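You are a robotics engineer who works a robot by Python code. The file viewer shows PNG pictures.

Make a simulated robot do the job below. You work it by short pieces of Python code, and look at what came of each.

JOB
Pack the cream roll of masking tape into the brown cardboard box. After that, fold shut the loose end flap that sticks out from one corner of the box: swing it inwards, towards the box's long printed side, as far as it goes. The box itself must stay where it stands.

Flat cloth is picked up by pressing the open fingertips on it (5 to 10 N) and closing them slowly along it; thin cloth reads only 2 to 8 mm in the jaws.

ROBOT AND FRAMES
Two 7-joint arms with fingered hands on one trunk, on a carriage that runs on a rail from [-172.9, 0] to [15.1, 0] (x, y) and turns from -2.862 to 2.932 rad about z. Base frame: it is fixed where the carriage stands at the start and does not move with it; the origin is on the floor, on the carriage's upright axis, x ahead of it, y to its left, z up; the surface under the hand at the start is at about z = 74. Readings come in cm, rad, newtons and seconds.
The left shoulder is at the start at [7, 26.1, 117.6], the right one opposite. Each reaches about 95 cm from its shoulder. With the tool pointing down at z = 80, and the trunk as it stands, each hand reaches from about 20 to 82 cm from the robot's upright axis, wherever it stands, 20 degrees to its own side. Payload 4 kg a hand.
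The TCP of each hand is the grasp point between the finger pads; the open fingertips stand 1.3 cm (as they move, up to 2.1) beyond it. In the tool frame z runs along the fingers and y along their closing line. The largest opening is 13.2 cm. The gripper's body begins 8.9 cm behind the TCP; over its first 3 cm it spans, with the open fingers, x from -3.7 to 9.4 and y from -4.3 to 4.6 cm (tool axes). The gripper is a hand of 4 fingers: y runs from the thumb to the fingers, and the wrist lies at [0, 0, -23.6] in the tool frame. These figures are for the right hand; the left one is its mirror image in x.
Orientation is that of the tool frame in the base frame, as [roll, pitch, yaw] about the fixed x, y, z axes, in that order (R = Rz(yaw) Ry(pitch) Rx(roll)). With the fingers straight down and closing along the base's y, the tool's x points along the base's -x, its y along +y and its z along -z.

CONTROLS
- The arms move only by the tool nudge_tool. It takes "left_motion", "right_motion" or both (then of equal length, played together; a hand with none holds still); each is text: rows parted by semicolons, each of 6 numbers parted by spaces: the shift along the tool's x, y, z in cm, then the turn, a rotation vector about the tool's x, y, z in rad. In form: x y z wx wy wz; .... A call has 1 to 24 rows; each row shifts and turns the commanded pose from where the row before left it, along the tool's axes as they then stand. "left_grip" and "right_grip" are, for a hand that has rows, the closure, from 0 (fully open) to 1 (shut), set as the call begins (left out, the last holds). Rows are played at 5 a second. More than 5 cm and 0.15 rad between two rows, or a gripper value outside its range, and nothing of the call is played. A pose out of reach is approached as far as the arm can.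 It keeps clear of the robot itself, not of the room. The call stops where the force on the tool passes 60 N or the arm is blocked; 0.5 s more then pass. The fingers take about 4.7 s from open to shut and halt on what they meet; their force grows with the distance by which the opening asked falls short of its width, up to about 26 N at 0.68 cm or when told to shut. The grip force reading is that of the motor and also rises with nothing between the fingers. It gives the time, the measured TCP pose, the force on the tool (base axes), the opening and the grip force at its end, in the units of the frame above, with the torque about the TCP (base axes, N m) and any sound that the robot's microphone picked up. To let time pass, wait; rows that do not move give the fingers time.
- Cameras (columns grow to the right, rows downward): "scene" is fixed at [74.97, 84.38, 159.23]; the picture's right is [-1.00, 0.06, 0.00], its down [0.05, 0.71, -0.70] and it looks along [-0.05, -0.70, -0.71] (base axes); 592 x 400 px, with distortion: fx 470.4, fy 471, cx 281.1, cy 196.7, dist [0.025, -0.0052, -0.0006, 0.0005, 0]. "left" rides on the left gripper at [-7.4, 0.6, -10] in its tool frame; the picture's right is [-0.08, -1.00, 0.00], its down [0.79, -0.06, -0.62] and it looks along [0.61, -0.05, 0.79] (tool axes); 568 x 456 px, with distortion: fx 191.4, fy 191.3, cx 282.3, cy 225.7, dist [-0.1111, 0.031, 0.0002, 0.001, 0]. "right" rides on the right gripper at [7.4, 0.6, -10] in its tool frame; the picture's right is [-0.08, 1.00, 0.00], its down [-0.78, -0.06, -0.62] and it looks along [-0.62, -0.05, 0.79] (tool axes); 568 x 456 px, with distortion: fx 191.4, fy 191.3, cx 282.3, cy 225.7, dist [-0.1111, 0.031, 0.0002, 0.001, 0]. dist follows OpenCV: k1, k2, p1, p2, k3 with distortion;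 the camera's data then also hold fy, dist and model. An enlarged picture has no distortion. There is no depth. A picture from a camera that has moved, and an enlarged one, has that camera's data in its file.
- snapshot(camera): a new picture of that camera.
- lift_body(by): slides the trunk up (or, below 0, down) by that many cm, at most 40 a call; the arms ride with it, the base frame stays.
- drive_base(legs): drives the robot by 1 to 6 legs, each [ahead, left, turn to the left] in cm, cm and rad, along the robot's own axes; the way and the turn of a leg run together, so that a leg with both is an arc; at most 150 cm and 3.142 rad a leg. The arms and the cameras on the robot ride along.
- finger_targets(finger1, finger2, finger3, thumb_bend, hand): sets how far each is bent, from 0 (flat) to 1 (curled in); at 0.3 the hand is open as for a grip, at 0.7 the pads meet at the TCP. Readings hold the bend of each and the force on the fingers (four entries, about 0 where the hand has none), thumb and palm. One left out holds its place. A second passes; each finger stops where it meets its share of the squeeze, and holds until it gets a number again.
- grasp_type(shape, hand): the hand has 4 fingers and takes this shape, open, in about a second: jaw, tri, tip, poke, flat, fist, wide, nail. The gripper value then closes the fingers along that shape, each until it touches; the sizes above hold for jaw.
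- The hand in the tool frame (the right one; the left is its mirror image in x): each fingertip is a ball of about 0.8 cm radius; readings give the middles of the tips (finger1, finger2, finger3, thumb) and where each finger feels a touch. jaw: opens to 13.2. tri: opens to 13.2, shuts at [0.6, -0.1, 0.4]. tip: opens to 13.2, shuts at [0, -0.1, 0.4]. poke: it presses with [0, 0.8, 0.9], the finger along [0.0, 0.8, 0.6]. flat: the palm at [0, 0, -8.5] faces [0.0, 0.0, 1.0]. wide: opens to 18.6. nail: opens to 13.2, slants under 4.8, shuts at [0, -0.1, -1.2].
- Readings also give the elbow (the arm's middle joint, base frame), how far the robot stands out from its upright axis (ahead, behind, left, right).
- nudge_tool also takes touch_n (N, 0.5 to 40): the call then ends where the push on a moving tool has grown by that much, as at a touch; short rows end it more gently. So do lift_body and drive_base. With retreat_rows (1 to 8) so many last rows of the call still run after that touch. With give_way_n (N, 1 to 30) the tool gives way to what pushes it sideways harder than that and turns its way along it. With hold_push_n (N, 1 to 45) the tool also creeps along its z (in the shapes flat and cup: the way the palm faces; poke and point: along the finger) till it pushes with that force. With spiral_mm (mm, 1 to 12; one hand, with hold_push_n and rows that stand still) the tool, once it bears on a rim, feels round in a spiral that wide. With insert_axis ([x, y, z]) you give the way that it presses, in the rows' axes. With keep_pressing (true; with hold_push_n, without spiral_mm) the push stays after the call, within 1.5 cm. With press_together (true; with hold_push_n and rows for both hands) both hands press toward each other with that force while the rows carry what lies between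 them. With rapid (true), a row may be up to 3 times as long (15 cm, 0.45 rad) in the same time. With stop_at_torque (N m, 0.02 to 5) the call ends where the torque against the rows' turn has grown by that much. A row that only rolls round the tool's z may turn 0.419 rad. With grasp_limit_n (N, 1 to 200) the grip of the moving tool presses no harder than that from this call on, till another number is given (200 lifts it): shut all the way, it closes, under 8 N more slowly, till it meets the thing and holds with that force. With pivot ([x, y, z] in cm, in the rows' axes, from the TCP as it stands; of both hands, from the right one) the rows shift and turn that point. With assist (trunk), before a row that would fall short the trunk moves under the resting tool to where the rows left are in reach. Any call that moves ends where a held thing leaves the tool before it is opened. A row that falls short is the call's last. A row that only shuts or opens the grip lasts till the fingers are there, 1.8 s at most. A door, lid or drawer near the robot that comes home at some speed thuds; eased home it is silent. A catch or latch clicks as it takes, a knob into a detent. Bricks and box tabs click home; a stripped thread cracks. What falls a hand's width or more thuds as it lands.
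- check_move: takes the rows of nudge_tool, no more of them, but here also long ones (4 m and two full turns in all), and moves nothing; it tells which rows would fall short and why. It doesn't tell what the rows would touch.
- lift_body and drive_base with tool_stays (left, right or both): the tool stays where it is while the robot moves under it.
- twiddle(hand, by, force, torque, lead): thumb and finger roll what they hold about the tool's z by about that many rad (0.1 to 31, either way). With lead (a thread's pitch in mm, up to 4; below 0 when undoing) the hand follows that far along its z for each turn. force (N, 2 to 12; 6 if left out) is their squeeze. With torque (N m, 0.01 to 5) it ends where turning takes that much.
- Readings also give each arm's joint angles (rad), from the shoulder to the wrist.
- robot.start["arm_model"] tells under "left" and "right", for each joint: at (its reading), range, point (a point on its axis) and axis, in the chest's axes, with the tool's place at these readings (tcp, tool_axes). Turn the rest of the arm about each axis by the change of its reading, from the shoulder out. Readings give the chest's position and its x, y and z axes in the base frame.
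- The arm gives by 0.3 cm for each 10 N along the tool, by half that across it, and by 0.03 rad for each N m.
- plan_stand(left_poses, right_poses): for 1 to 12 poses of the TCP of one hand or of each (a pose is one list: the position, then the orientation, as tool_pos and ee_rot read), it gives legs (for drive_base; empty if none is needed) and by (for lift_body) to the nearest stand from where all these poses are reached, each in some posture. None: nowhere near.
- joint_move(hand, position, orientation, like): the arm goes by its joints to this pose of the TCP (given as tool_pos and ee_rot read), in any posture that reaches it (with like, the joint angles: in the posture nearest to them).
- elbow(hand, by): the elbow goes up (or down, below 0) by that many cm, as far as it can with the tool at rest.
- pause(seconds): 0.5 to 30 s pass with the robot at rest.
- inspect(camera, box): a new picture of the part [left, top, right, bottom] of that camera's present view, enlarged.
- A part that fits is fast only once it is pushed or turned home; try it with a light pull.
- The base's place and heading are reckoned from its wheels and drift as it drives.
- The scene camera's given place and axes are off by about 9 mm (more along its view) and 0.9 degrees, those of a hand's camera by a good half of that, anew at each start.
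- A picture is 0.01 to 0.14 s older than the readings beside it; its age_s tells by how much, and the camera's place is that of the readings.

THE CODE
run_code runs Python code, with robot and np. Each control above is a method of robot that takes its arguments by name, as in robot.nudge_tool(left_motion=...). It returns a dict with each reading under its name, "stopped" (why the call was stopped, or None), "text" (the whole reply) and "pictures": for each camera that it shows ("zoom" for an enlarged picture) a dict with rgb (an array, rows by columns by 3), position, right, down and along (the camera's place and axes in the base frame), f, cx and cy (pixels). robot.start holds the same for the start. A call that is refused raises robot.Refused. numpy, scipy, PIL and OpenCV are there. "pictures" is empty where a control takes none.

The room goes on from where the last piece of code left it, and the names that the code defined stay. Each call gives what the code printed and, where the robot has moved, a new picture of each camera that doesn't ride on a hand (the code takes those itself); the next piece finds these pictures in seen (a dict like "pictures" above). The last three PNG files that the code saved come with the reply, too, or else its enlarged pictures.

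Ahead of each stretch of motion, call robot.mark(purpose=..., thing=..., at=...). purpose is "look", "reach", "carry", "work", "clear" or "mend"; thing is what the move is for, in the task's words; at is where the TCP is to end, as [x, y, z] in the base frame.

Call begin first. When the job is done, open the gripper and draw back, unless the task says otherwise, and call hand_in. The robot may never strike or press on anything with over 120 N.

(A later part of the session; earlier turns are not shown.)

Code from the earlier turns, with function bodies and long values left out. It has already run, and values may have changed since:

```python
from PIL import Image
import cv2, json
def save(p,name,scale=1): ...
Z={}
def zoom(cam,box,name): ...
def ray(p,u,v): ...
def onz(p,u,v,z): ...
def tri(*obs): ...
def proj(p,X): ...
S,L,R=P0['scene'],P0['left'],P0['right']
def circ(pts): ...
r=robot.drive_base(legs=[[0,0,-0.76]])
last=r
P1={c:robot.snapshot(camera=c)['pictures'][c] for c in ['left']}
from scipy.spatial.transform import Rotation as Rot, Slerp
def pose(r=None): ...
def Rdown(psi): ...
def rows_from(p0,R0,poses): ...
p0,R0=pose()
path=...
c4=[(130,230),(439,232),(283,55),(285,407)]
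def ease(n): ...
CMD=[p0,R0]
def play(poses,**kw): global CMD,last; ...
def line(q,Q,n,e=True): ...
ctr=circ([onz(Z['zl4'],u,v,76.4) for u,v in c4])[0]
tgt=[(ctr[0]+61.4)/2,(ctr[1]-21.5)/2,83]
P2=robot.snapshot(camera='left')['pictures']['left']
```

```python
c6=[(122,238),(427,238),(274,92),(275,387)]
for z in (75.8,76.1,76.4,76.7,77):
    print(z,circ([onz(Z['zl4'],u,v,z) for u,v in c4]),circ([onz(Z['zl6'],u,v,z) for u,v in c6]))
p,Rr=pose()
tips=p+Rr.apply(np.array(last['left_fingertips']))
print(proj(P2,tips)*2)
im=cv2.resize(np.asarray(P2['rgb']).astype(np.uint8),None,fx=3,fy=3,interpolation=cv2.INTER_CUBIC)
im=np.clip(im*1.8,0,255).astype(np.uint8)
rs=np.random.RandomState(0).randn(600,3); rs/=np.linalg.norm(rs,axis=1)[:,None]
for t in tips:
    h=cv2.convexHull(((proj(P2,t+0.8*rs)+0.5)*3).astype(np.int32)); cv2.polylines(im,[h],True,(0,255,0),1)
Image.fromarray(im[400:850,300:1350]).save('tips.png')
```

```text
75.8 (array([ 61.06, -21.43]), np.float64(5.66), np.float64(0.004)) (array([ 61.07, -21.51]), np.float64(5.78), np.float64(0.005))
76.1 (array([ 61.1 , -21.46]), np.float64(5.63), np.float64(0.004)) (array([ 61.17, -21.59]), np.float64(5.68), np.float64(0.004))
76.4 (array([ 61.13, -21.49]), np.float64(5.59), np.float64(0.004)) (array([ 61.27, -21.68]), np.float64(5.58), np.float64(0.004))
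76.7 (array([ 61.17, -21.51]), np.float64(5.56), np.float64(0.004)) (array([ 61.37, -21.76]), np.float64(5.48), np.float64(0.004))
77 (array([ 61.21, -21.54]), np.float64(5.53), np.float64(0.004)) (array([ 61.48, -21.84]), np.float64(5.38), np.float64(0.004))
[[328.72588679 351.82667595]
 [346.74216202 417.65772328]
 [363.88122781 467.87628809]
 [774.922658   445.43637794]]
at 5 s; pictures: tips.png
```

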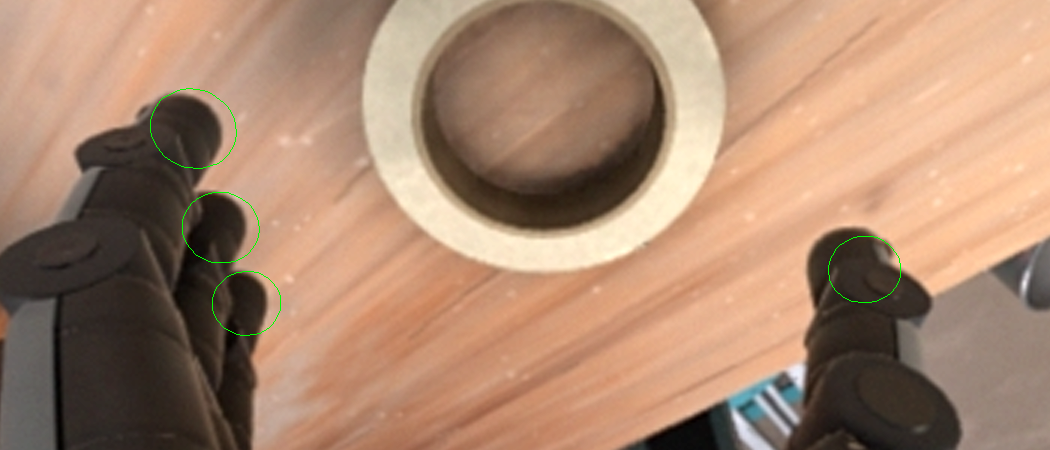

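```python
robot.mark(purpose="reach",thing="cream roll of masking tape",at=[61.15,-21.8,76.1])
play(line([61.18,-21.78,76.1],R0,5))
print(last['left_ft_force'],last['left_finger forces'])
if abs(last['left_ft_force'][2])<3 and max(last['left_finger forces'])<1:
    play([(CMD[0],CMD[1])],left_grip=1.0,grasp_limit_n=14)
P3=robot.snapshot(camera='left')['pictures']['left']; save(P3,'left3.png',2)
zoom('scene',[255,95,365,175],'zs5')
```

```text
stopped: None
time: 6.6
left_tool_pos: [61.16, -21.91, 76.04]
left_ee_rot: [-3.141, 0.0, 2.378]
left_ft_force: [-0.3, 0.9, -0.1]
left_torque: [0.04, -0.02, 0.02]
left_grip_width: 13.17
left_finger_force: 0.0
left_shape: jaw
left_bend: [0.3, 0.3, 0.3, 0.3]
left_finger forces: [0.0, 0.0, 0.1, 0.0, 0.1, 0.0]
left_fingertips: [[-2.31, 7.41, 0.61], [-0.01, 7.35, 0.43], [2.28, 7.34, 0.49], [0.05, -7.58, 0.45]]
left_joint angles: [1.321, 0.71, -1.67, 1.33, -1.696, 1.272, -0.92]
left_elbow: [59.32, 9.65, 109.87]
left joints allow a turn about the tool's z of: [2.094, -3.84]
robot x, y, heading: [-0.07, 0.09, -0.762]
chest position: [-0.07, 0.11, 117.49]
[-0.3, 0.9, -0.1] [0.0, 0.0, 0.1, 0.0, 0.1, 0.0]
stopped: None
time: 8.9
left_tool_pos: [61.17, -21.91, 76.05]
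left_ee_rot: [3.139, 0.0, 2.38]
left_ft_force: [-0.4, 0.5, -0.5]
left_mean force: [0.0, 0.17, 0.04]
left_torque: [0.03, -0.01, 0.04]
left_grip_width: 9.94
left_finger_force: 13.8
left_shape: jaw
left_bend: [0.41, 0.39, 0.42, 0.39]
left_finger forces: [5.1, 3.5, 4.9, 0.1, 13.7, 0.0]
left_fingertips: [[-2.3, 5.65, 0.46], [0.05, 5.83, 0.66], [2.3, 5.48, 0.49], [0.0, -6.18, 0.38]]
left_touch: [[-2.03, 5.09, 0.56], [0.0, 5.27, 0.55], [2.02, 4.92, 0.54], [0.04, -5.55, 0.07]]
left_joint angles: [1.321, 0.71, -1.672, 1.332, -1.698, 1.272, -0.92]
left_elbow: [59.32, 9.65, 109.87]
left joints allow a turn about the tool's z of: [2.094, -3.84]
robot x, y, heading: [-0.07, 0.09, -0.762]
chest position: [-0.06, 0.09, 117.49]
zs5 (399, 592, 3) {'position': array([ 74.97,  84.38, 159.23]), 'right': array([-0.9979,  0.0645,  0.    ]), 'down': array([ 0.0459,  0.7101, -0.7026]), 'along': array([-0.0453, -0.7011, -0.7116]), 'f': 2351.4, 'cx': 151.5, 'cy': 507.0, 'age_s': 0.085}
at 9 s; pictures: scene, left3.png, zs5.png
```

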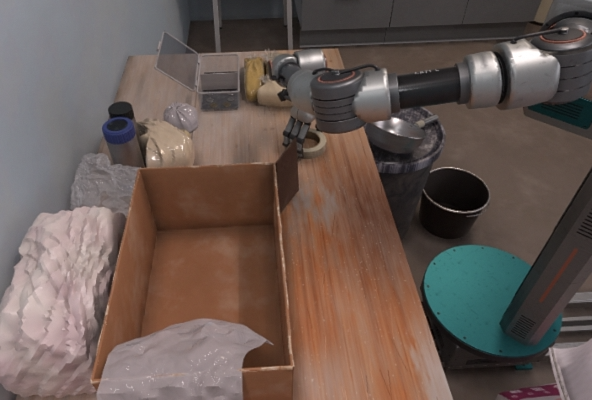

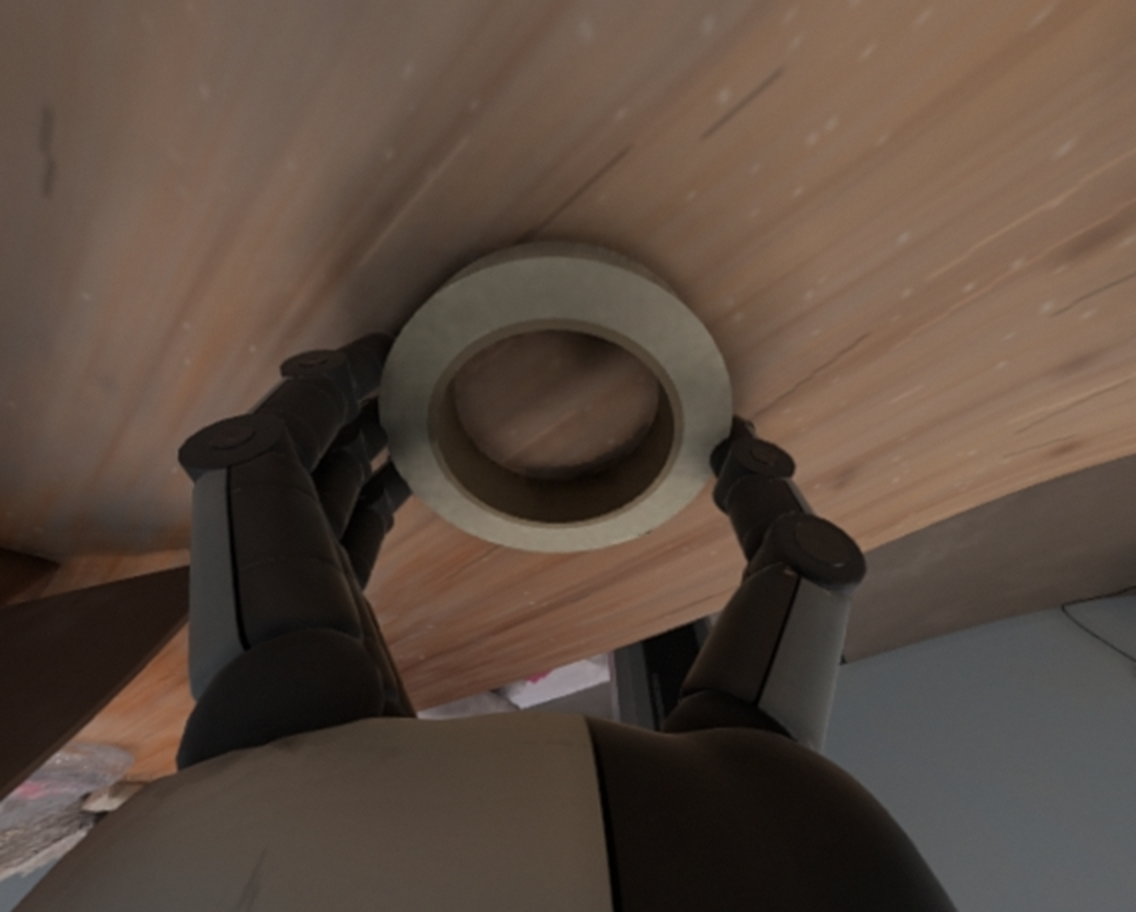

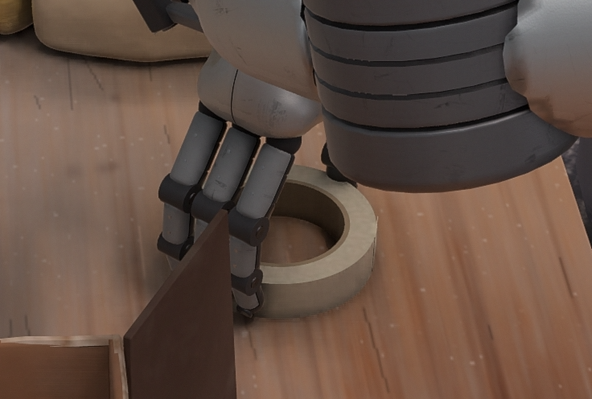

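```python
from scipy.interpolate import BSpline
def curve(ctrl,Q,n,rs=(0,1)):
    c=np.array([CMD[0]]+[np.array(x,float) for x in ctrl]);k=min(3,len(c)-1)
    t=np.r_[np.zeros(k),np.linspace(0,1,len(c)-k+1),np.ones(k)]
    pts=BSpline(t,c,k)(np.linspace(0,1,600)); s=np.r_[0,np.cumsum(np.linalg.norm(np.diff(pts,axis=0),axis=1))]
    sl=Slerp([0,1],Rot.concatenate([CMD[1],Q]))
    out=[]
    for e in ease(n):
        out.append((np.array([np.interp(e*s[-1],s,pts[:,i]) for i in range(3)]),sl(float(np.clip((e-rs[0])/(rs[1]-rs[0]),0,1)))))
    return out
ps=curve([[61.2,-21.8,88],[61.5,-21,101],[72,-1,101],[83.5,21,101.5],[84,22,95]],Rdown(-0.8),22)
print(np.array([p for p,_ in ps]).round(1))
ck=robot.check_move(left_motion=rows_from(CMD[0],CMD[1],ps))['text']; print(ck)
if ck.startswith('every row'):
    robot.mark(purpose="carry",thing="cream roll of masking tape",at=[84,22,76.6])
    play(ps)
P4=robot.snapshot(camera='left')['pictures']['left']; save(P4,'left4.png',2)
```

```text
[[ 6.120e+01 -2.180e+01  7.790e+01]
 [ 6.120e+01 -2.180e+01  8.010e+01]
 [ 6.120e+01 -2.170e+01  8.270e+01]
 [ 6.130e+01 -2.160e+01  8.560e+01]
 [ 6.140e+01 -2.130e+01  8.880e+01]
 [ 6.170e+01 -2.080e+01  9.210e+01]
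 [ 6.230e+01 -1.960e+01  9.550e+01]
 [ 6.350e+01 -1.730e+01  9.820e+01]
 [ 6.510e+01 -1.420e+01  9.980e+01]
 [ 6.690e+01 -1.070e+01  1.006e+02]
 [ 6.870e+01 -7.200e+00  1.009e+02]
 [ 7.060e+01 -3.700e+00  1.010e+02]
 [ 7.240e+01 -1.000e-01  1.011e+02]
 [ 7.420e+01  3.300e+00  1.012e+02]
 [ 7.600e+01  6.600e+00  1.012e+02]
 [ 7.770e+01  9.800e+00  1.011e+02]
 [ 7.920e+01  1.290e+01  1.008e+02]
 [ 8.070e+01  1.560e+01  1.003e+02]
 [ 8.200e+01  1.810e+01  9.950e+01]
 [ 8.300e+01  2.010e+01  9.830e+01]
 [ 8.370e+01  2.140e+01  9.670e+01]
 [ 8.400e+01  2.200e+01  9.500e+01]]
every row is in reach
left fingertips at the last pose, as now bent (base frame): [[89.5, 24.2, 94.5], [88.1, 26.0, 94.4], [86.2, 27.4, 94.5], [79.4, 17.6, 94.6]]
stopped: None
time: 13.8
left_tool_pos: [83.91, 21.8, 95.01]
left_ee_rot: [-3.141, 0.003, 2.342]
left_ft_force: [-0.5, -0.2, -0.6]
left_torque: [0.01, -0.01, -0.05]
left_grip_width: 9.8
left_finger_force: 14.1
left_shape: jaw
left_bend: [0.41, 0.39, 0.42, 0.4]
left_finger forces: [5.2, 4.3, 5.4, 0.0, 14.9, 0.0]
left_fingertips: [[-2.28, 5.5, 0.45], [0.04, 5.96, 0.48], [2.36, 5.39, 0.47], [-0.02, -6.19, 0.32]]
left_touch: [[-2.01, 5.04, 0.48], [-0.01, 5.32, 0.51], [2.01, 4.96, 0.52], [0.05, -5.49, 0.08]]
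left_joint angles: [1.583, 1.463, -1.552, 1.026, -1.585, 1.595, -2.044]
left_elbow: [53.71, 35.54, 117.91]
left joints allow a turn about the tool's z of: [0.873, -5.061]
robot x, y, heading: [-0.07, 0.09, -0.762]
chest position: [-0.04, 0.09, 117.53]
at 14 s; pictures: scene, left4.png
```

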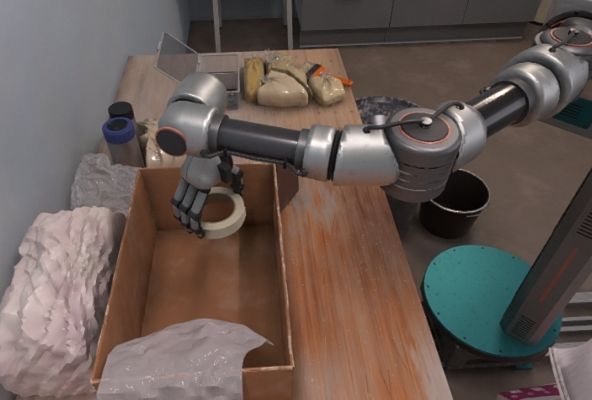

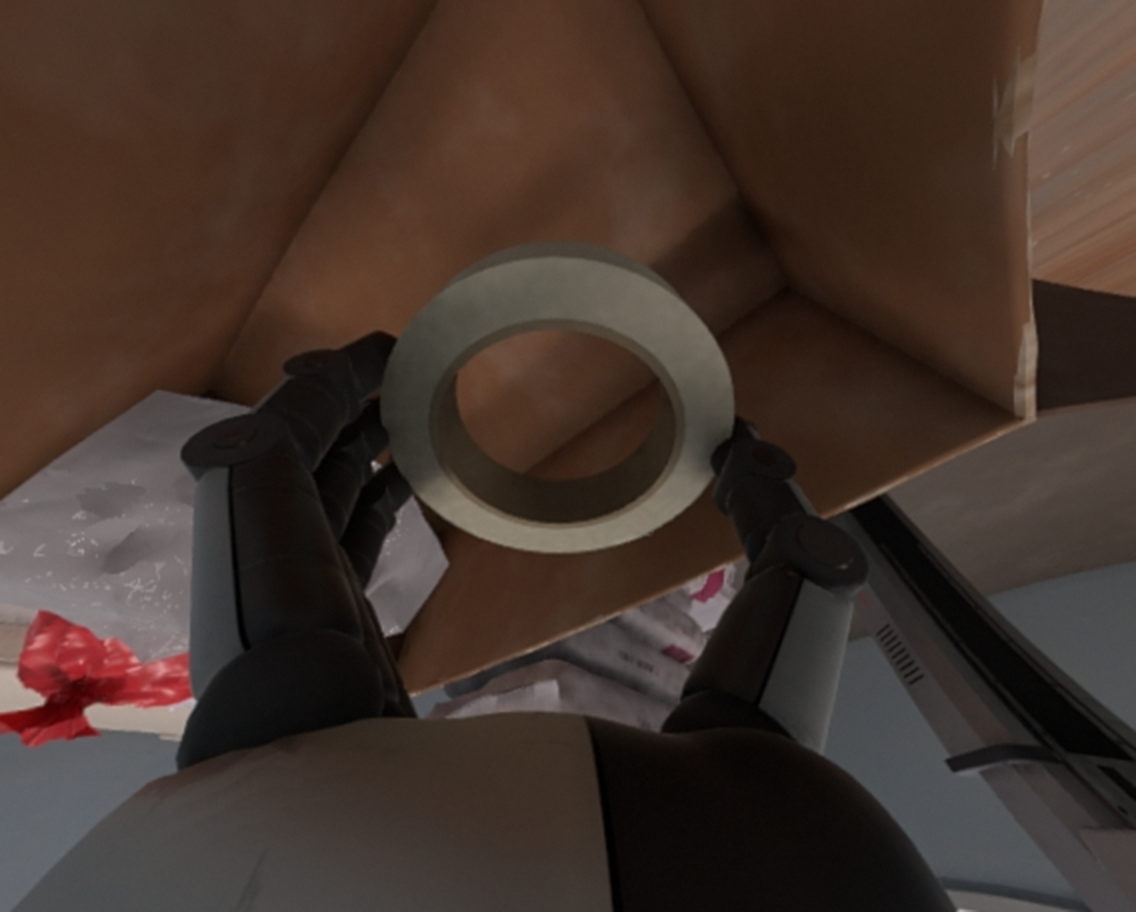

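```python
print('floor corner',tri((P4,395,143.5),(S,274,225)),onz(P4,395,143.5,74.5))
print('top corner',tri((P4,517,210),(Z['zl1'],253,72)))
zoom('left',[470,130,568,230],'zl7')
robot.mark(purpose="carry",thing="cream roll of masking tape",at=[84,22,76.5])
play(line([84,22,78.2],CMD[1],7))
if not last['stopped'] and last['left_ft_force'][2]<2:
    play(line([84,22,75.8],CMD[1],8,e=False),touch_n=2.5)
P5=robot.snapshot(camera='left')['pictures']['left']; save(P5,'left5.png',2)
zoom('scene',[140,170,320,310],'zs6')
```

```text
floor corner (array([71.58,  8.22, 72.56]), [0.35, 0.35]) [72.3521158   8.51072597 74.5       ]
top corner (array([71.58,  8.01, 93.28]), [0.09, 0.09])
zl7 (453, 568, 3) {'position': array([ 89.53,  17.02, 104.97]), 'right': array([-6.607e-01, -7.506e-01,  1.000e-04]), 'down': array([-0.5926,  0.5218,  0.6136]), 'along': array([-0.4607,  0.4054, -0.7896]), 'f': 784.9, 'cx': -769.1, 'cy': 433.8, 'age_s': 0.09}
stopped: None
time: 15.6
left_tool_pos: [83.84, 21.99, 77.97]
left_ee_rot: [3.14, 0.003, 2.342]
left_ft_force: [-0.2, -0.5, -1.9]
left_torque: [-0.03, 0.0, -0.01]
left_grip_width: 9.8
left_finger_force: 14.0
left_shape: jaw
left_bend: [0.41, 0.39, 0.42, 0.4]
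left_finger forces: [5.2, 4.2, 5.3, 0.1, 14.8, 0.0]
left_fingertips: [[-2.28, 5.5, 0.45], [0.04, 5.96, 0.48], [2.36, 5.39, 0.47], [-0.02, -6.19, 0.32]]
left_touch: [[-1.99, 5.03, 0.48], [-0.01, 5.3, 0.49], [2.02, 4.93, 0.53], [0.01, -5.5, 0.08]]
left_joint angles: [1.276, 1.37, -1.756, 0.911, -1.314, 1.161, -2.114]
left_elbow: [55.06, 33.31, 114.15]
left joints allow a turn about the tool's z of: [0.873, -5.061]
robot x, y, heading: [-0.07, 0.08, -0.762]
chest position: [0.01, 0.03, 117.61]
stopped: stopped in row 7 (left hand): the force on the tool changed by as much as was asked; the commanded pose now lies on the row's line, as far along as the tool got
time: 17.5
left_tool_pos: [83.89, 21.83, 76.62]
left_ee_rot: [3.14, 0.003, 2.342]
left_ft_force: [0.3, -0.6, -1.6]
left_torque: [0.01, 0.02, 0.0]
left_grip_width: 9.79
left_finger_force: 13.6
left_shape: jaw
left_bend: [0.41, 0.39, 0.42, 0.4]
left_finger forces: [4.7, 3.9, 5.7, 0.1, 14.7, 0.0]
left_fingertips: [[-2.28, 5.5, 0.45], [0.04, 5.96, 0.48], [2.36, 5.39, 0.47], [-0.03, -6.22, 0.37]]
left_touch: [[-1.97, 4.98, 0.51], [0.0, 5.28, 0.52], [2.02, 4.89, 0.52], [0.0, -5.54, -0.03]]
left_joint angles: [1.239, 1.349, -1.756, 0.888, -1.29, 1.131, -2.124]
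left_elbow: [55.5, 32.74, 113.67]
left joints allow a turn about the tool's z of: [0.873, -5.061]
robot x, y, heading: [-0.07, 0.08, -0.762]
chest position: [-0.0, 0.04, 117.61]
stopped in row 7 (left hand): the force on the tool changed by as much as was asked; the commanded pose now lies on the row's line, as far along as the tool got
zs6 (399, 592, 3) {'position': array([ 74.97,  84.38, 159.23]), 'right': array([-0.9979,  0.0645,  0.    ]), 'down': array([ 0.0459,  0.7101, -0.7026]), 'along': array([-0.0453, -0.7011, -0.7116]), 'f': 1343.7, 'cx': 441.5, 'cy': 76.1, 'age_s': 0.094}
at 17 s; pictures: scene, zl7.png, left5.png, zs6.png
```

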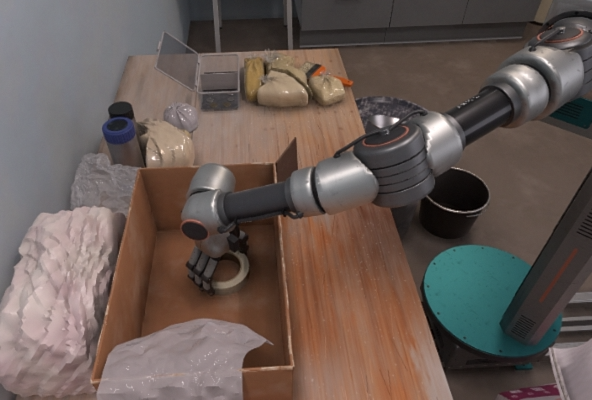

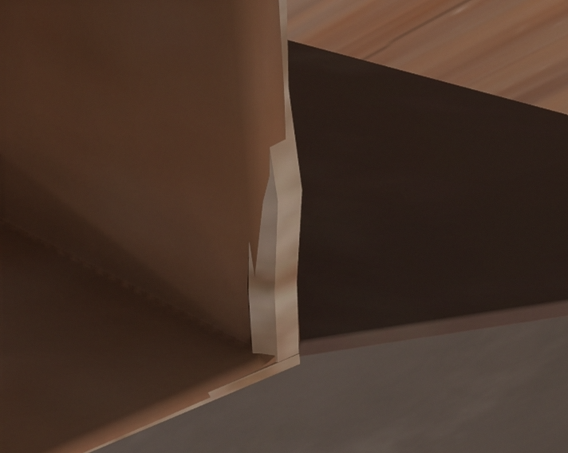

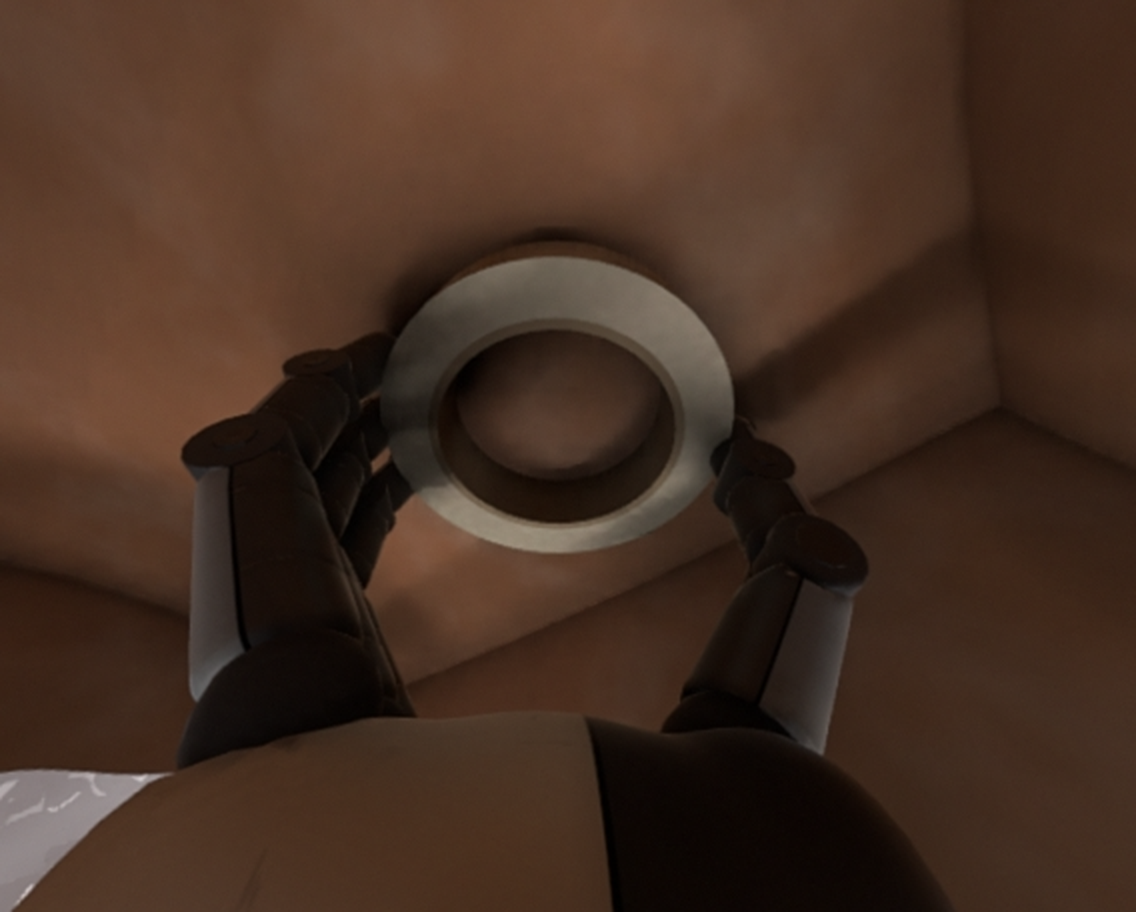

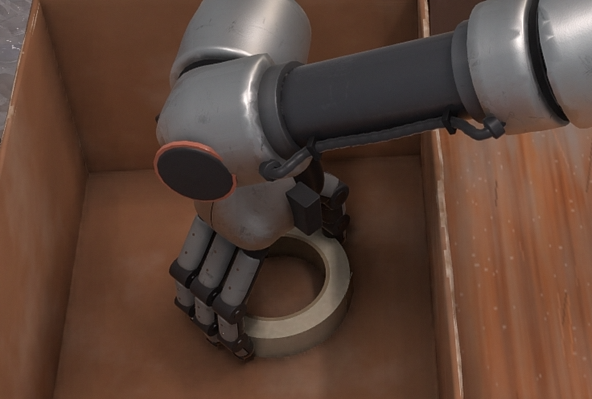

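```python
robot.mark(purpose="clear",thing="cream roll of masking tape",at=[83.5,21.3,95])
play([(CMD[0],CMD[1])],left_grip=0.0)
if last['left_grip_width']>12.5 and max(last['left_finger forces'])<0.6:
    play(curve([[83.9,21.8,85],[83.9,21.8,91],[83.4,21.3,95]],CMD[1],7))
P6=robot.snapshot(camera='left')['pictures']['left']; save(P6,'left6.png',2)
print('top free',tri((Z['zl1'],363,243),(Z['zl5'],406,246)),tri((Z['zl1'],363,243),(Z['zl5'],406,246),(Z['zr1'],367,260)))
print('bottom free',tri((Z['zl1'],178,243),(Z['zl5'],506,154)),tri((Z['zl1'],178,243),(Z['zl5'],506,154),(Z['zr1'],292,167)))
print('box corner',tri((Z['zl1'],254,73),(Z['zl7'],300,363)))
for z in (92.5,93): print(z,onz(Z['zl1'],253,82,z),onz(Z['zl1'],363,243,z),onz(Z['zl7'],300,347,z),onz(Z['zl7'],567,308,z),onz(Z['zl5'],406,246,z))
zoom('scene',[70,130,330,400],'zs7')
```

```text
stopped: None
time: 19.0
left_tool_pos: [83.88, 21.82, 76.57]
left_ee_rot: [3.14, 0.003, 2.342]
left_ft_force: [-0.1, 0.5, -0.4]
left_mean force: [-0.22, 0.13, -0.1]
left_torque: [-0.03, 0.0, 0.03]
left_grip_width: 13.16
left_finger_force: 0.1
left_shape: jaw
left_bend: [0.3, 0.3, 0.3, 0.3]
left_finger forces: [0.0, 0.0, 0.0, 0.0, 0.1, 0.0]
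left_fingertips: [[-2.29, 7.35, 0.52], [0.06, 7.43, 0.55], [2.31, 7.34, 0.53], [0.04, -7.54, 0.3]]
left_joint angles: [1.237, 1.349, -1.756, 0.887, -1.288, 1.129, -2.126]
left_elbow: [55.5, 32.74, 113.67]
left joints allow a turn about the tool's z of: [0.873, -5.061]
robot x, y, heading: [-0.07, 0.09, -0.762]
chest position: [-0.01, 0.04, 117.61]
stopped: None
time: 20.9
left_tool_pos: [83.48, 21.45, 95.13]
left_ee_rot: [3.14, 0.005, 2.342]
left_ft_force: [-0.7, 0.1, 1.4]
left_torque: [-0.03, -0.03, 0.0]
left_grip_width: 13.2
left_finger_force: 0.0
left_shape: jaw
left_bend: [0.3, 0.3, 0.3, 0.3]
left_finger forces: [0.0, 0.0, 0.1, 0.1, 0.0, 0.0]
left_fingertips: [[-2.29, 7.35, 0.52], [0.06, 7.43, 0.55], [2.31, 7.34, 0.53], [0.04, -7.54, 0.3]]
left_joint angles: [1.567, 1.471, -1.531, 1.059, -1.588, 1.597, -2.019]
left_elbow: [53.5, 36.0, 117.7]
left joints allow a turn about the tool's z of: [0.873, -4.887]
robot x, y, heading: [-0.07, 0.09, -0.762]
chest position: [-0.01, 0.03, 117.61]
top free (array([66.28, -0.65, 93.17]), [0.02, 0.02]) (array([66.5 , -0.9 , 93.32]), [0.35, 0.25, 0.54])
bottom free (array([65.04, -2.65, 74.4 ]), [0.14, 0.14]) (array([65.28, -2.86, 74.61]), [0.48, 0.14, 0.6])
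box corner (array([71.55,  7.97, 93.31]), [0.09, 0.09])
92.5 [71.38221968  7.47456008 92.5       ] [66.28034917 -1.21494169 92.5       ] [70.69242231  7.20648823 92.5       ] [68.59529678  3.59246522 92.5       ] [66.23930442 -0.14102206 92.5       ]
93 [71.31560857  7.76770294 93.        ] [66.28872146 -0.79408717 93.        ] [71.44773817  7.59997306 93.        ] [69.43469947  4.13085876 93.        ] [66.25372641 -0.52541879 93.        ]
zs7 (399, 592, 3) {'position': array([ 74.97,  84.38, 159.23]), 'right': array([-0.9979,  0.0645,  0.    ]), 'down': array([ 0.0459,  0.7101, -0.7026]), 'along': array([-0.0453, -0.7011, -0.7116]), 'f': 698.3, 'cx': 415.6, 'cy': 98.7, 'age_s': 0.077}
at 21 s; pictures: scene, left6.png, zs7.png
```

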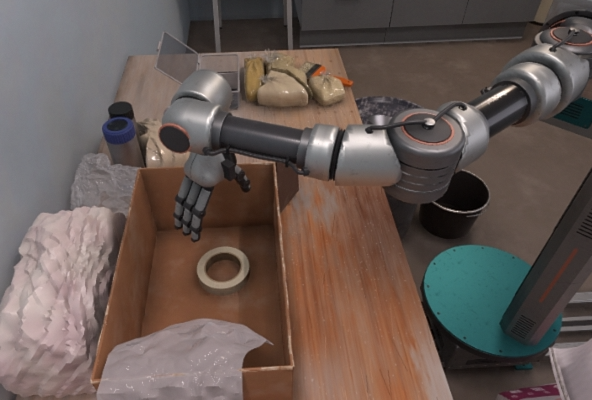

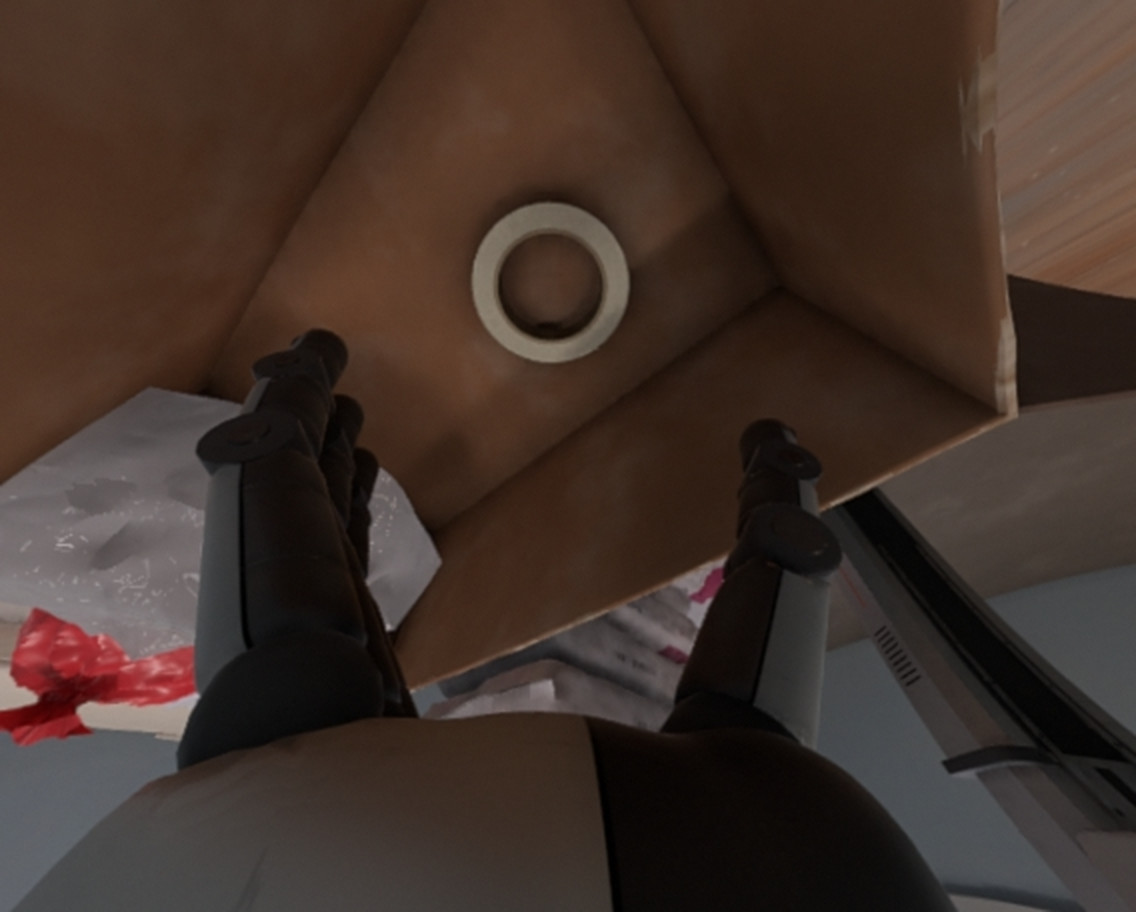

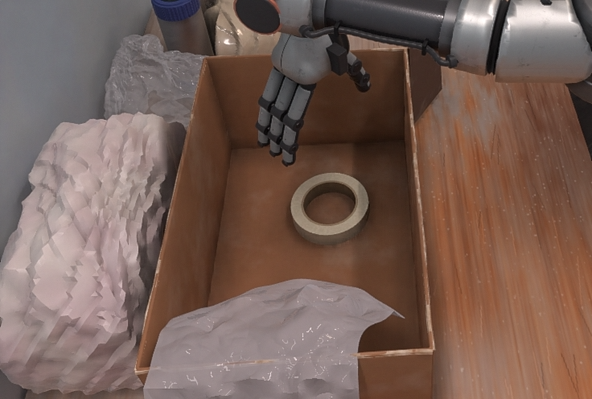

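```python
H=np.array([71.3,7.6]); PSI=-1.65; RF=Rdown(PSI); F3=np.array([2.31,7.34,0.0]); ZP=90.3
def tcp_at(th,r=7.5,Q=None,z=None):
    Q=RF if Q is None else Q
    f=H+r*np.array([np.cos(np.radians(th)),np.sin(np.radians(th))])
    return np.r_[f,ZP if z is None else z]-Q.apply(F3)
e=tcp_at(-93); print(e)
ps=curve([[82,19.5,98],[73,9,98.5],[e[0]+0.5,e[1]+0.5,98.5],[e[0],e[1],94],e],RF,14,rs=(0.05,0.8))
def segd(p,a,b):
    a,b=np.array(a),np.array(b);t=np.clip((p[:2]-a)@(b-a)/((b-a)@(b-a)),0,1)
    return np.hypot(np.linalg.norm(p[:2]-a-t*(b-a)),max(0,p[2]-93.4))
walls=[((71.5,8),(100,8)),((71.5,8),(71.5,54)),((71.3,7.7),(65.8,-1.5))]
cl=[min(segd(t,*w) for t in p+Q.apply(np.array(last['left_fingertips'])) for w in walls)-0.8 for p,Q in ps]
print(np.round(cl,1))
ck=robot.check_move(left_motion=rows_from(CMD[0],CMD[1],ps+[(tcp_at(t),RF) for t in range(-110,-271,-20)]))['text']; print(ck)
if ck.startswith('every row') and min(cl)>2:
    robot.mark(purpose="reach",thing="loose end flap of the box",at=[float(x) for x in e])
    play(ps)
P7=robot.snapshot(camera='left')['pictures']['left']; save(P7,'left7.png',2)
zoom('scene',[240,110,360,230],'zs8')
```

```text
[63.40772177 -1.6117324  90.3       ]
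[5.4 4.6 3.8 3.5 4.2 4.5 3.7 3.8 4.  4.7 3.6 2.8 2.8 2.8]
every row is in reach
left fingertips at the last pose, as now bent (base frame): [[71.0, 10.6, 89.9], [71.2, 12.9, 89.9], [71.4, 15.2, 89.9], [56.3, 14.1, 90.1]]
stopped: None
time: 24.0
left_tool_pos: [63.49, -1.56, 90.45]
left_ee_rot: [-3.14, -0.003, 1.491]
left_ft_force: [0.2, 0.7, 0.2]
left_torque: [0.01, 0.03, 0.01]
left_grip_width: 13.2
left_finger_force: 0.0
left_shape: jaw
left_bend: [0.3, 0.3, 0.3, 0.3]
left_finger forces: [0.0, 0.0, 0.0, 0.0, 0.1, 0.0]
left_fingertips: [[-2.29, 7.35, 0.52], [0.06, 7.43, 0.55], [2.31, 7.34, 0.53], [0.04, -7.54, 0.3]]
left_joint angles: [1.503, 1.309, -1.59, 1.805, -1.607, 1.496, -1.963]
left_elbow: [56.26, 30.82, 116.83]
left joints allow a turn about the tool's z of: [1.047, -4.887]
robot x, y, heading: [-0.07, 0.08, -0.762]
chest position: [-0.0, 0.03, 117.61]
zs8 (399, 592, 3) {'position': array([ 74.97,  84.38, 159.23]), 'right': array([-0.9979,  0.0645,  0.    ]), 'down': array([ 0.0459,  0.7101, -0.7026]), 'along': array([-0.0453, -0.7011, -0.7116]), 'f': 1566.5, 'cx': 233.1, 'cy': 288.0, 'age_s': 0.078}
at 24 s; pictures: scene, left7.png, zs8.png
```

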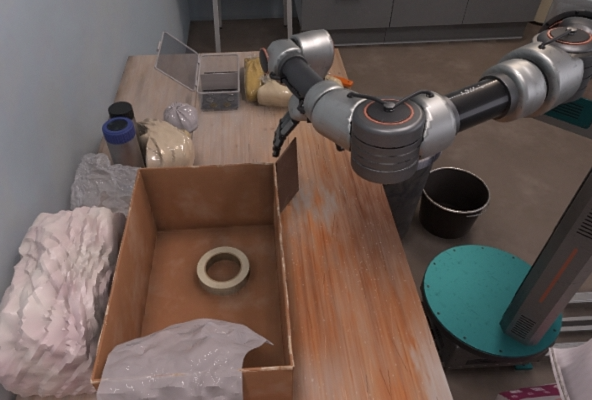

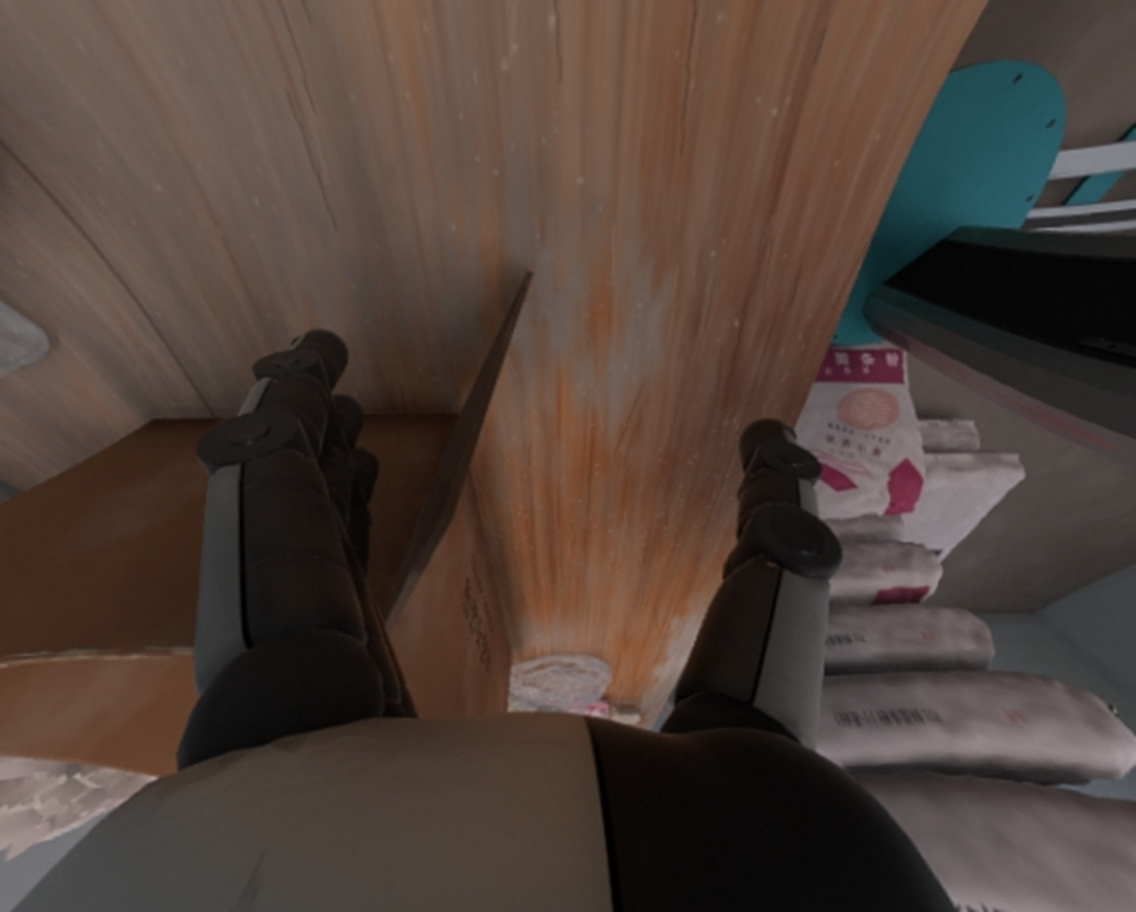

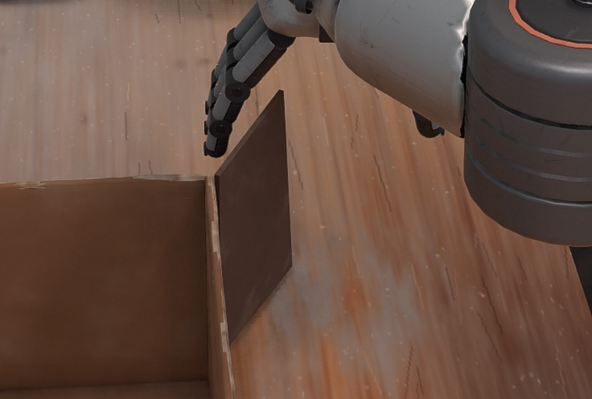

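```python
robot.mark(purpose="work",thing="loose end flap of the box",at=[float(x) for x in tcp_at(-145)])
play([(tcp_at(t),RF) for t in np.linspace(-93,-145,9)[1:]],touch_n=3.0)
P8=robot.snapshot(camera='left')['pictures']['left']; save(P8,'left8.png',2)
zoom('scene',[240,110,360,230],'zs9')
zoom('scene',[70,130,330,400],'zs10')
def boxshift(name):
    a=cv2.cvtColor(np.asarray(Z['zs2']['rgb']).astype(np.uint8),cv2.COLOR_RGB2GRAY);b=cv2.cvtColor(np.asarray(Z[name]['rgb']).astype(np.uint8),cv2.COLOR_RGB2GRAY)
    for u,v in [(206,59),(404,52),(431,350),(139,370),(425,250),(330,54)]:
        t=a[v-6:v+7,u-6:u+7];m=cv2.matchTemplate(b[v-20:v+21,u-20:u+21],t,cv2.TM_CCOEFF_NORMED);_,mx,_,loc=cv2.minMaxLoc(m)
        print((u,v),loc[0]-14,loc[1]-14,round(mx,2))
boxshift('zs10')
```

```text
stopped: None
time: 27.2
left_tool_pos: [57.68, 1.69, 90.47]
left_ee_rot: [3.14, -0.002, 1.487]
left_ft_force: [0.3, -0.4, -0.2]
left_torque: [-0.02, 0.02, 0.01]
left_grip_width: 13.2
left_finger_force: 0.1
left_shape: jaw
left_bend: [0.3, 0.3, 0.3, 0.3]
left_finger forces: [0.1, 0.0, 0.0, 0.0, 0.0, 0.1]
left_fingertips: [[-2.29, 7.35, 0.52], [0.06, 7.43, 0.55], [2.31, 7.34, 0.53], [0.04, -7.54, 0.3]]
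left_joint angles: [1.48, 1.428, -1.576, 2.032, -1.625, 1.492, -1.854]
left_elbow: [54.35, 34.41, 116.78]
left joints allow a turn about the tool's z of: [1.047, -4.712]
robot x, y, heading: [-0.07, 0.08, -0.762]
chest position: [-0.02, 0.04, 117.61]
zs9 (399, 592, 3) {'position': array([ 74.97,  84.38, 159.23]), 'right': array([-0.9979,  0.0645,  0.    ]), 'down': array([ 0.0459,  0.7101, -0.7026]), 'along': array([-0.0453, -0.7011, -0.7116]), 'f': 1566.5, 'cx': 233.1, 'cy': 288.0, 'age_s': 0.066}
zs10 (399, 592, 3) {'position': array([ 74.97,  84.38, 159.23]), 'right': array([-0.9979,  0.0645,  0.    ]), 'down': array([ 0.0459,  0.7101, -0.7026]), 'along': array([-0.0453, -0.7011, -0.7116]), 'f': 698.3, 'cx': 415.6, 'cy': 98.7, 'age_s': 0.066}
(206, 59) 0 0 1.0
(404, 52) 1 1 0.82
(431, 350) 0 0 0.99
(139, 370) 0 0 1.0
(425, 250) 0 0 0.98
(330, 54) 0 0 1.0
at 27 s; pictures: scene, left8.png, zs9.png, zs10.png
```

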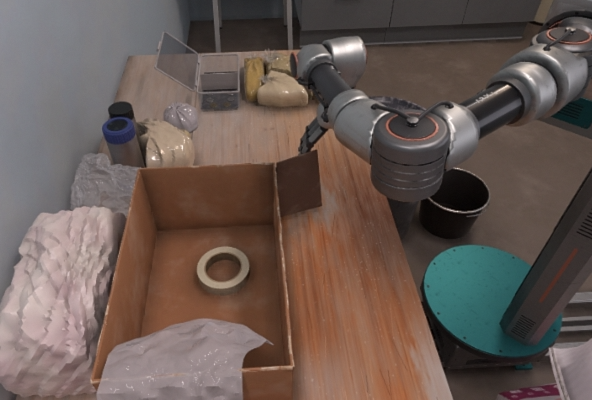

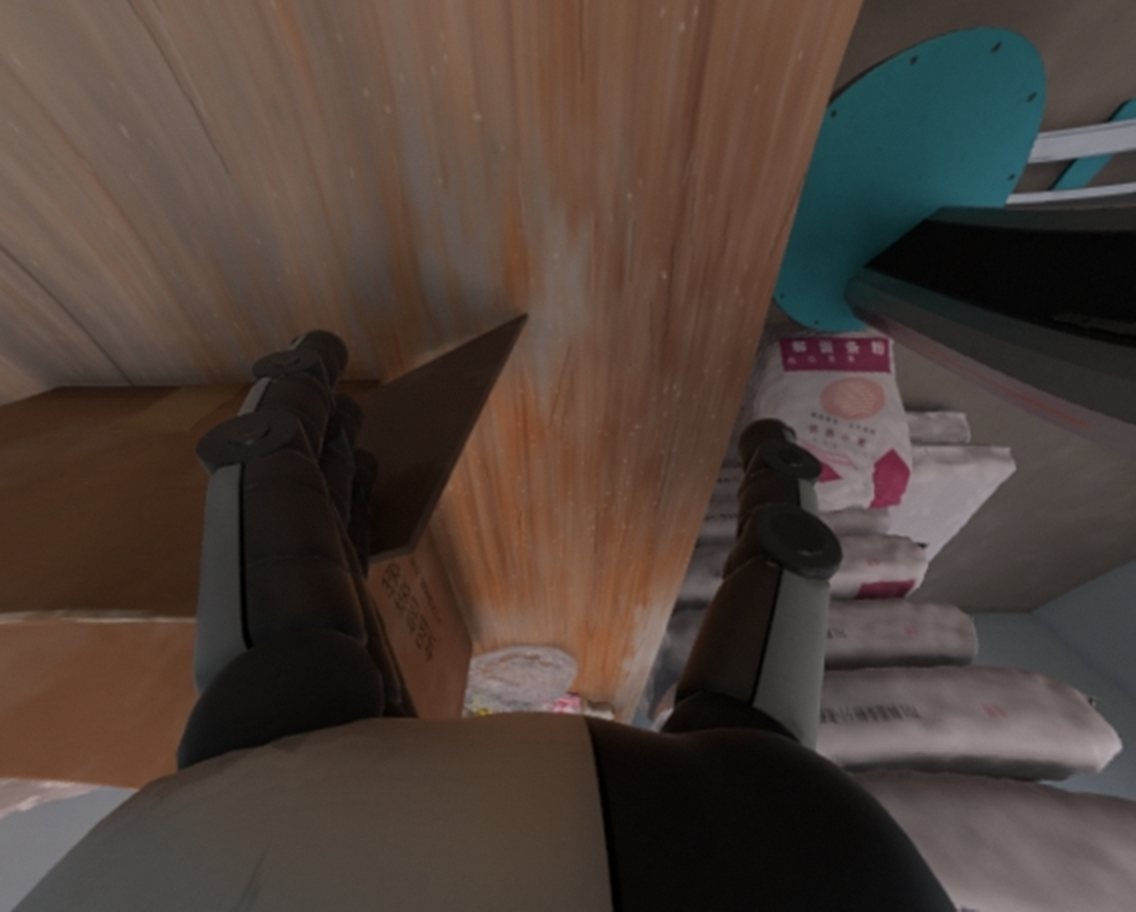

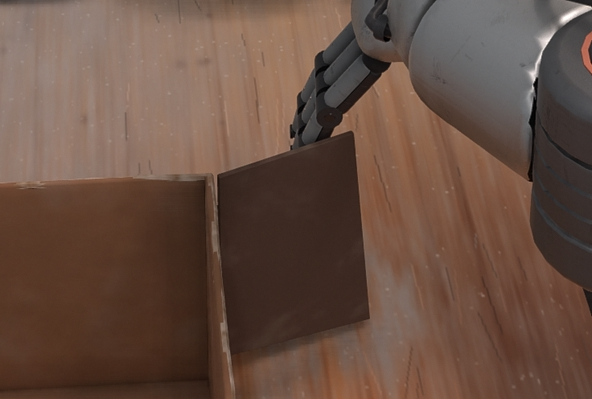

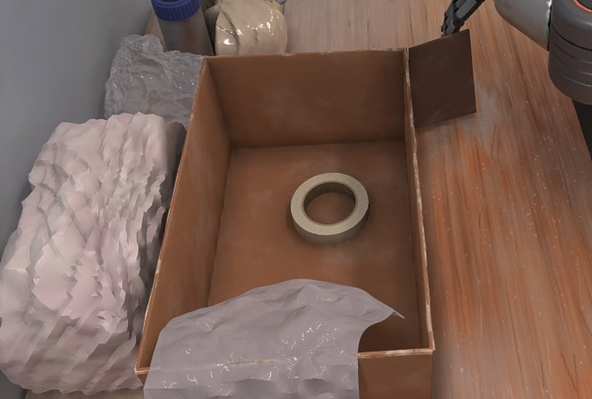

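```python
def fang():
    p,Q=pose(); f=p+Q.apply(F3); d=f[:2]-H
    a=np.degrees(np.arctan2(d[1],d[0])); return (a-360 if a>0 else a),np.linalg.norm(d),f
robot.mark(purpose="work",thing="loose end flap of the box",at=[float(x) for x in tcp_at(-180)])
play([(tcp_at(t),RF) for t in np.linspace(-145,-180,11)[1:]],touch_n=1.3)
print(fang())
P9=robot.snapshot(camera='left')['pictures']['left']; save(P9,'left9.png',2)
zoom('scene',[240,130,360,250],'zs11')
zoom('scene',[70,130,330,400],'zs12')
boxshift('zs12')
```

```text
stopped: None
time: 29.6
left_tool_pos: [56.39, 5.98, 90.42]
left_ee_rot: [3.14, 0.0, 1.491]
left_ft_force: [0.0, -0.1, 0.1]
left_torque: [0.01, 0.0, 0.03]
left_grip_width: 13.2
left_finger_force: 0.1
left_shape: jaw
left_bend: [0.3, 0.3, 0.3, 0.3]
left_finger forces: [0.0, 0.0, 0.0, 0.0, 0.1, 0.1]
left_fingertips: [[-2.29, 7.35, 0.52], [0.06, 7.43, 0.55], [2.31, 7.34, 0.53], [0.04, -7.54, 0.3]]
left_joint angles: [1.459, 1.566, -1.567, 2.115, -1.628, 1.478, -1.908]
left_elbow: [51.0, 38.5, 117.24]
left joints allow a turn about the tool's z of: [1.047, -4.887]
robot x, y, heading: [-0.07, 0.08, -0.762]
chest position: [-0.02, 0.05, 117.61]
(np.float64(-180.75444123792022), np.float64(7.40987384113316), array([63.89076852,  7.69756657, 90.43169007]))
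zs11 (399, 592, 3) {'position': array([ 74.97,  84.38, 159.23]), 'right': array([-0.9979,  0.0645,  0.    ]), 'down': array([ 0.0459,  0.7101, -0.7026]), 'along': array([-0.0453, -0.7011, -0.7116]), 'f': 1566.5, 'cx': 233.1, 'cy': 221.6, 'age_s': 0.088}
zs12 (399, 592, 3) {'position': array([ 74.97,  84.38, 159.23]), 'right': array([-0.9979,  0.0645,  0.    ]), 'down': array([ 0.0459,  0.7101, -0.7026]), 'along': array([-0.0453, -0.7011, -0.7116]), 'f': 698.3, 'cx': 415.6, 'cy': 98.7, 'age_s': 0.088}
(206, 59) 0 0 1.0
(404, 52) 1 0 0.77
(431, 350) 0 0 0.98
(139, 370) 0 0 1.0
(425, 250) 0 0 0.97
(330, 54) 0 0 0.99
at 30 s; pictures: scene, left9.png, zs11.png, zs12.png
```

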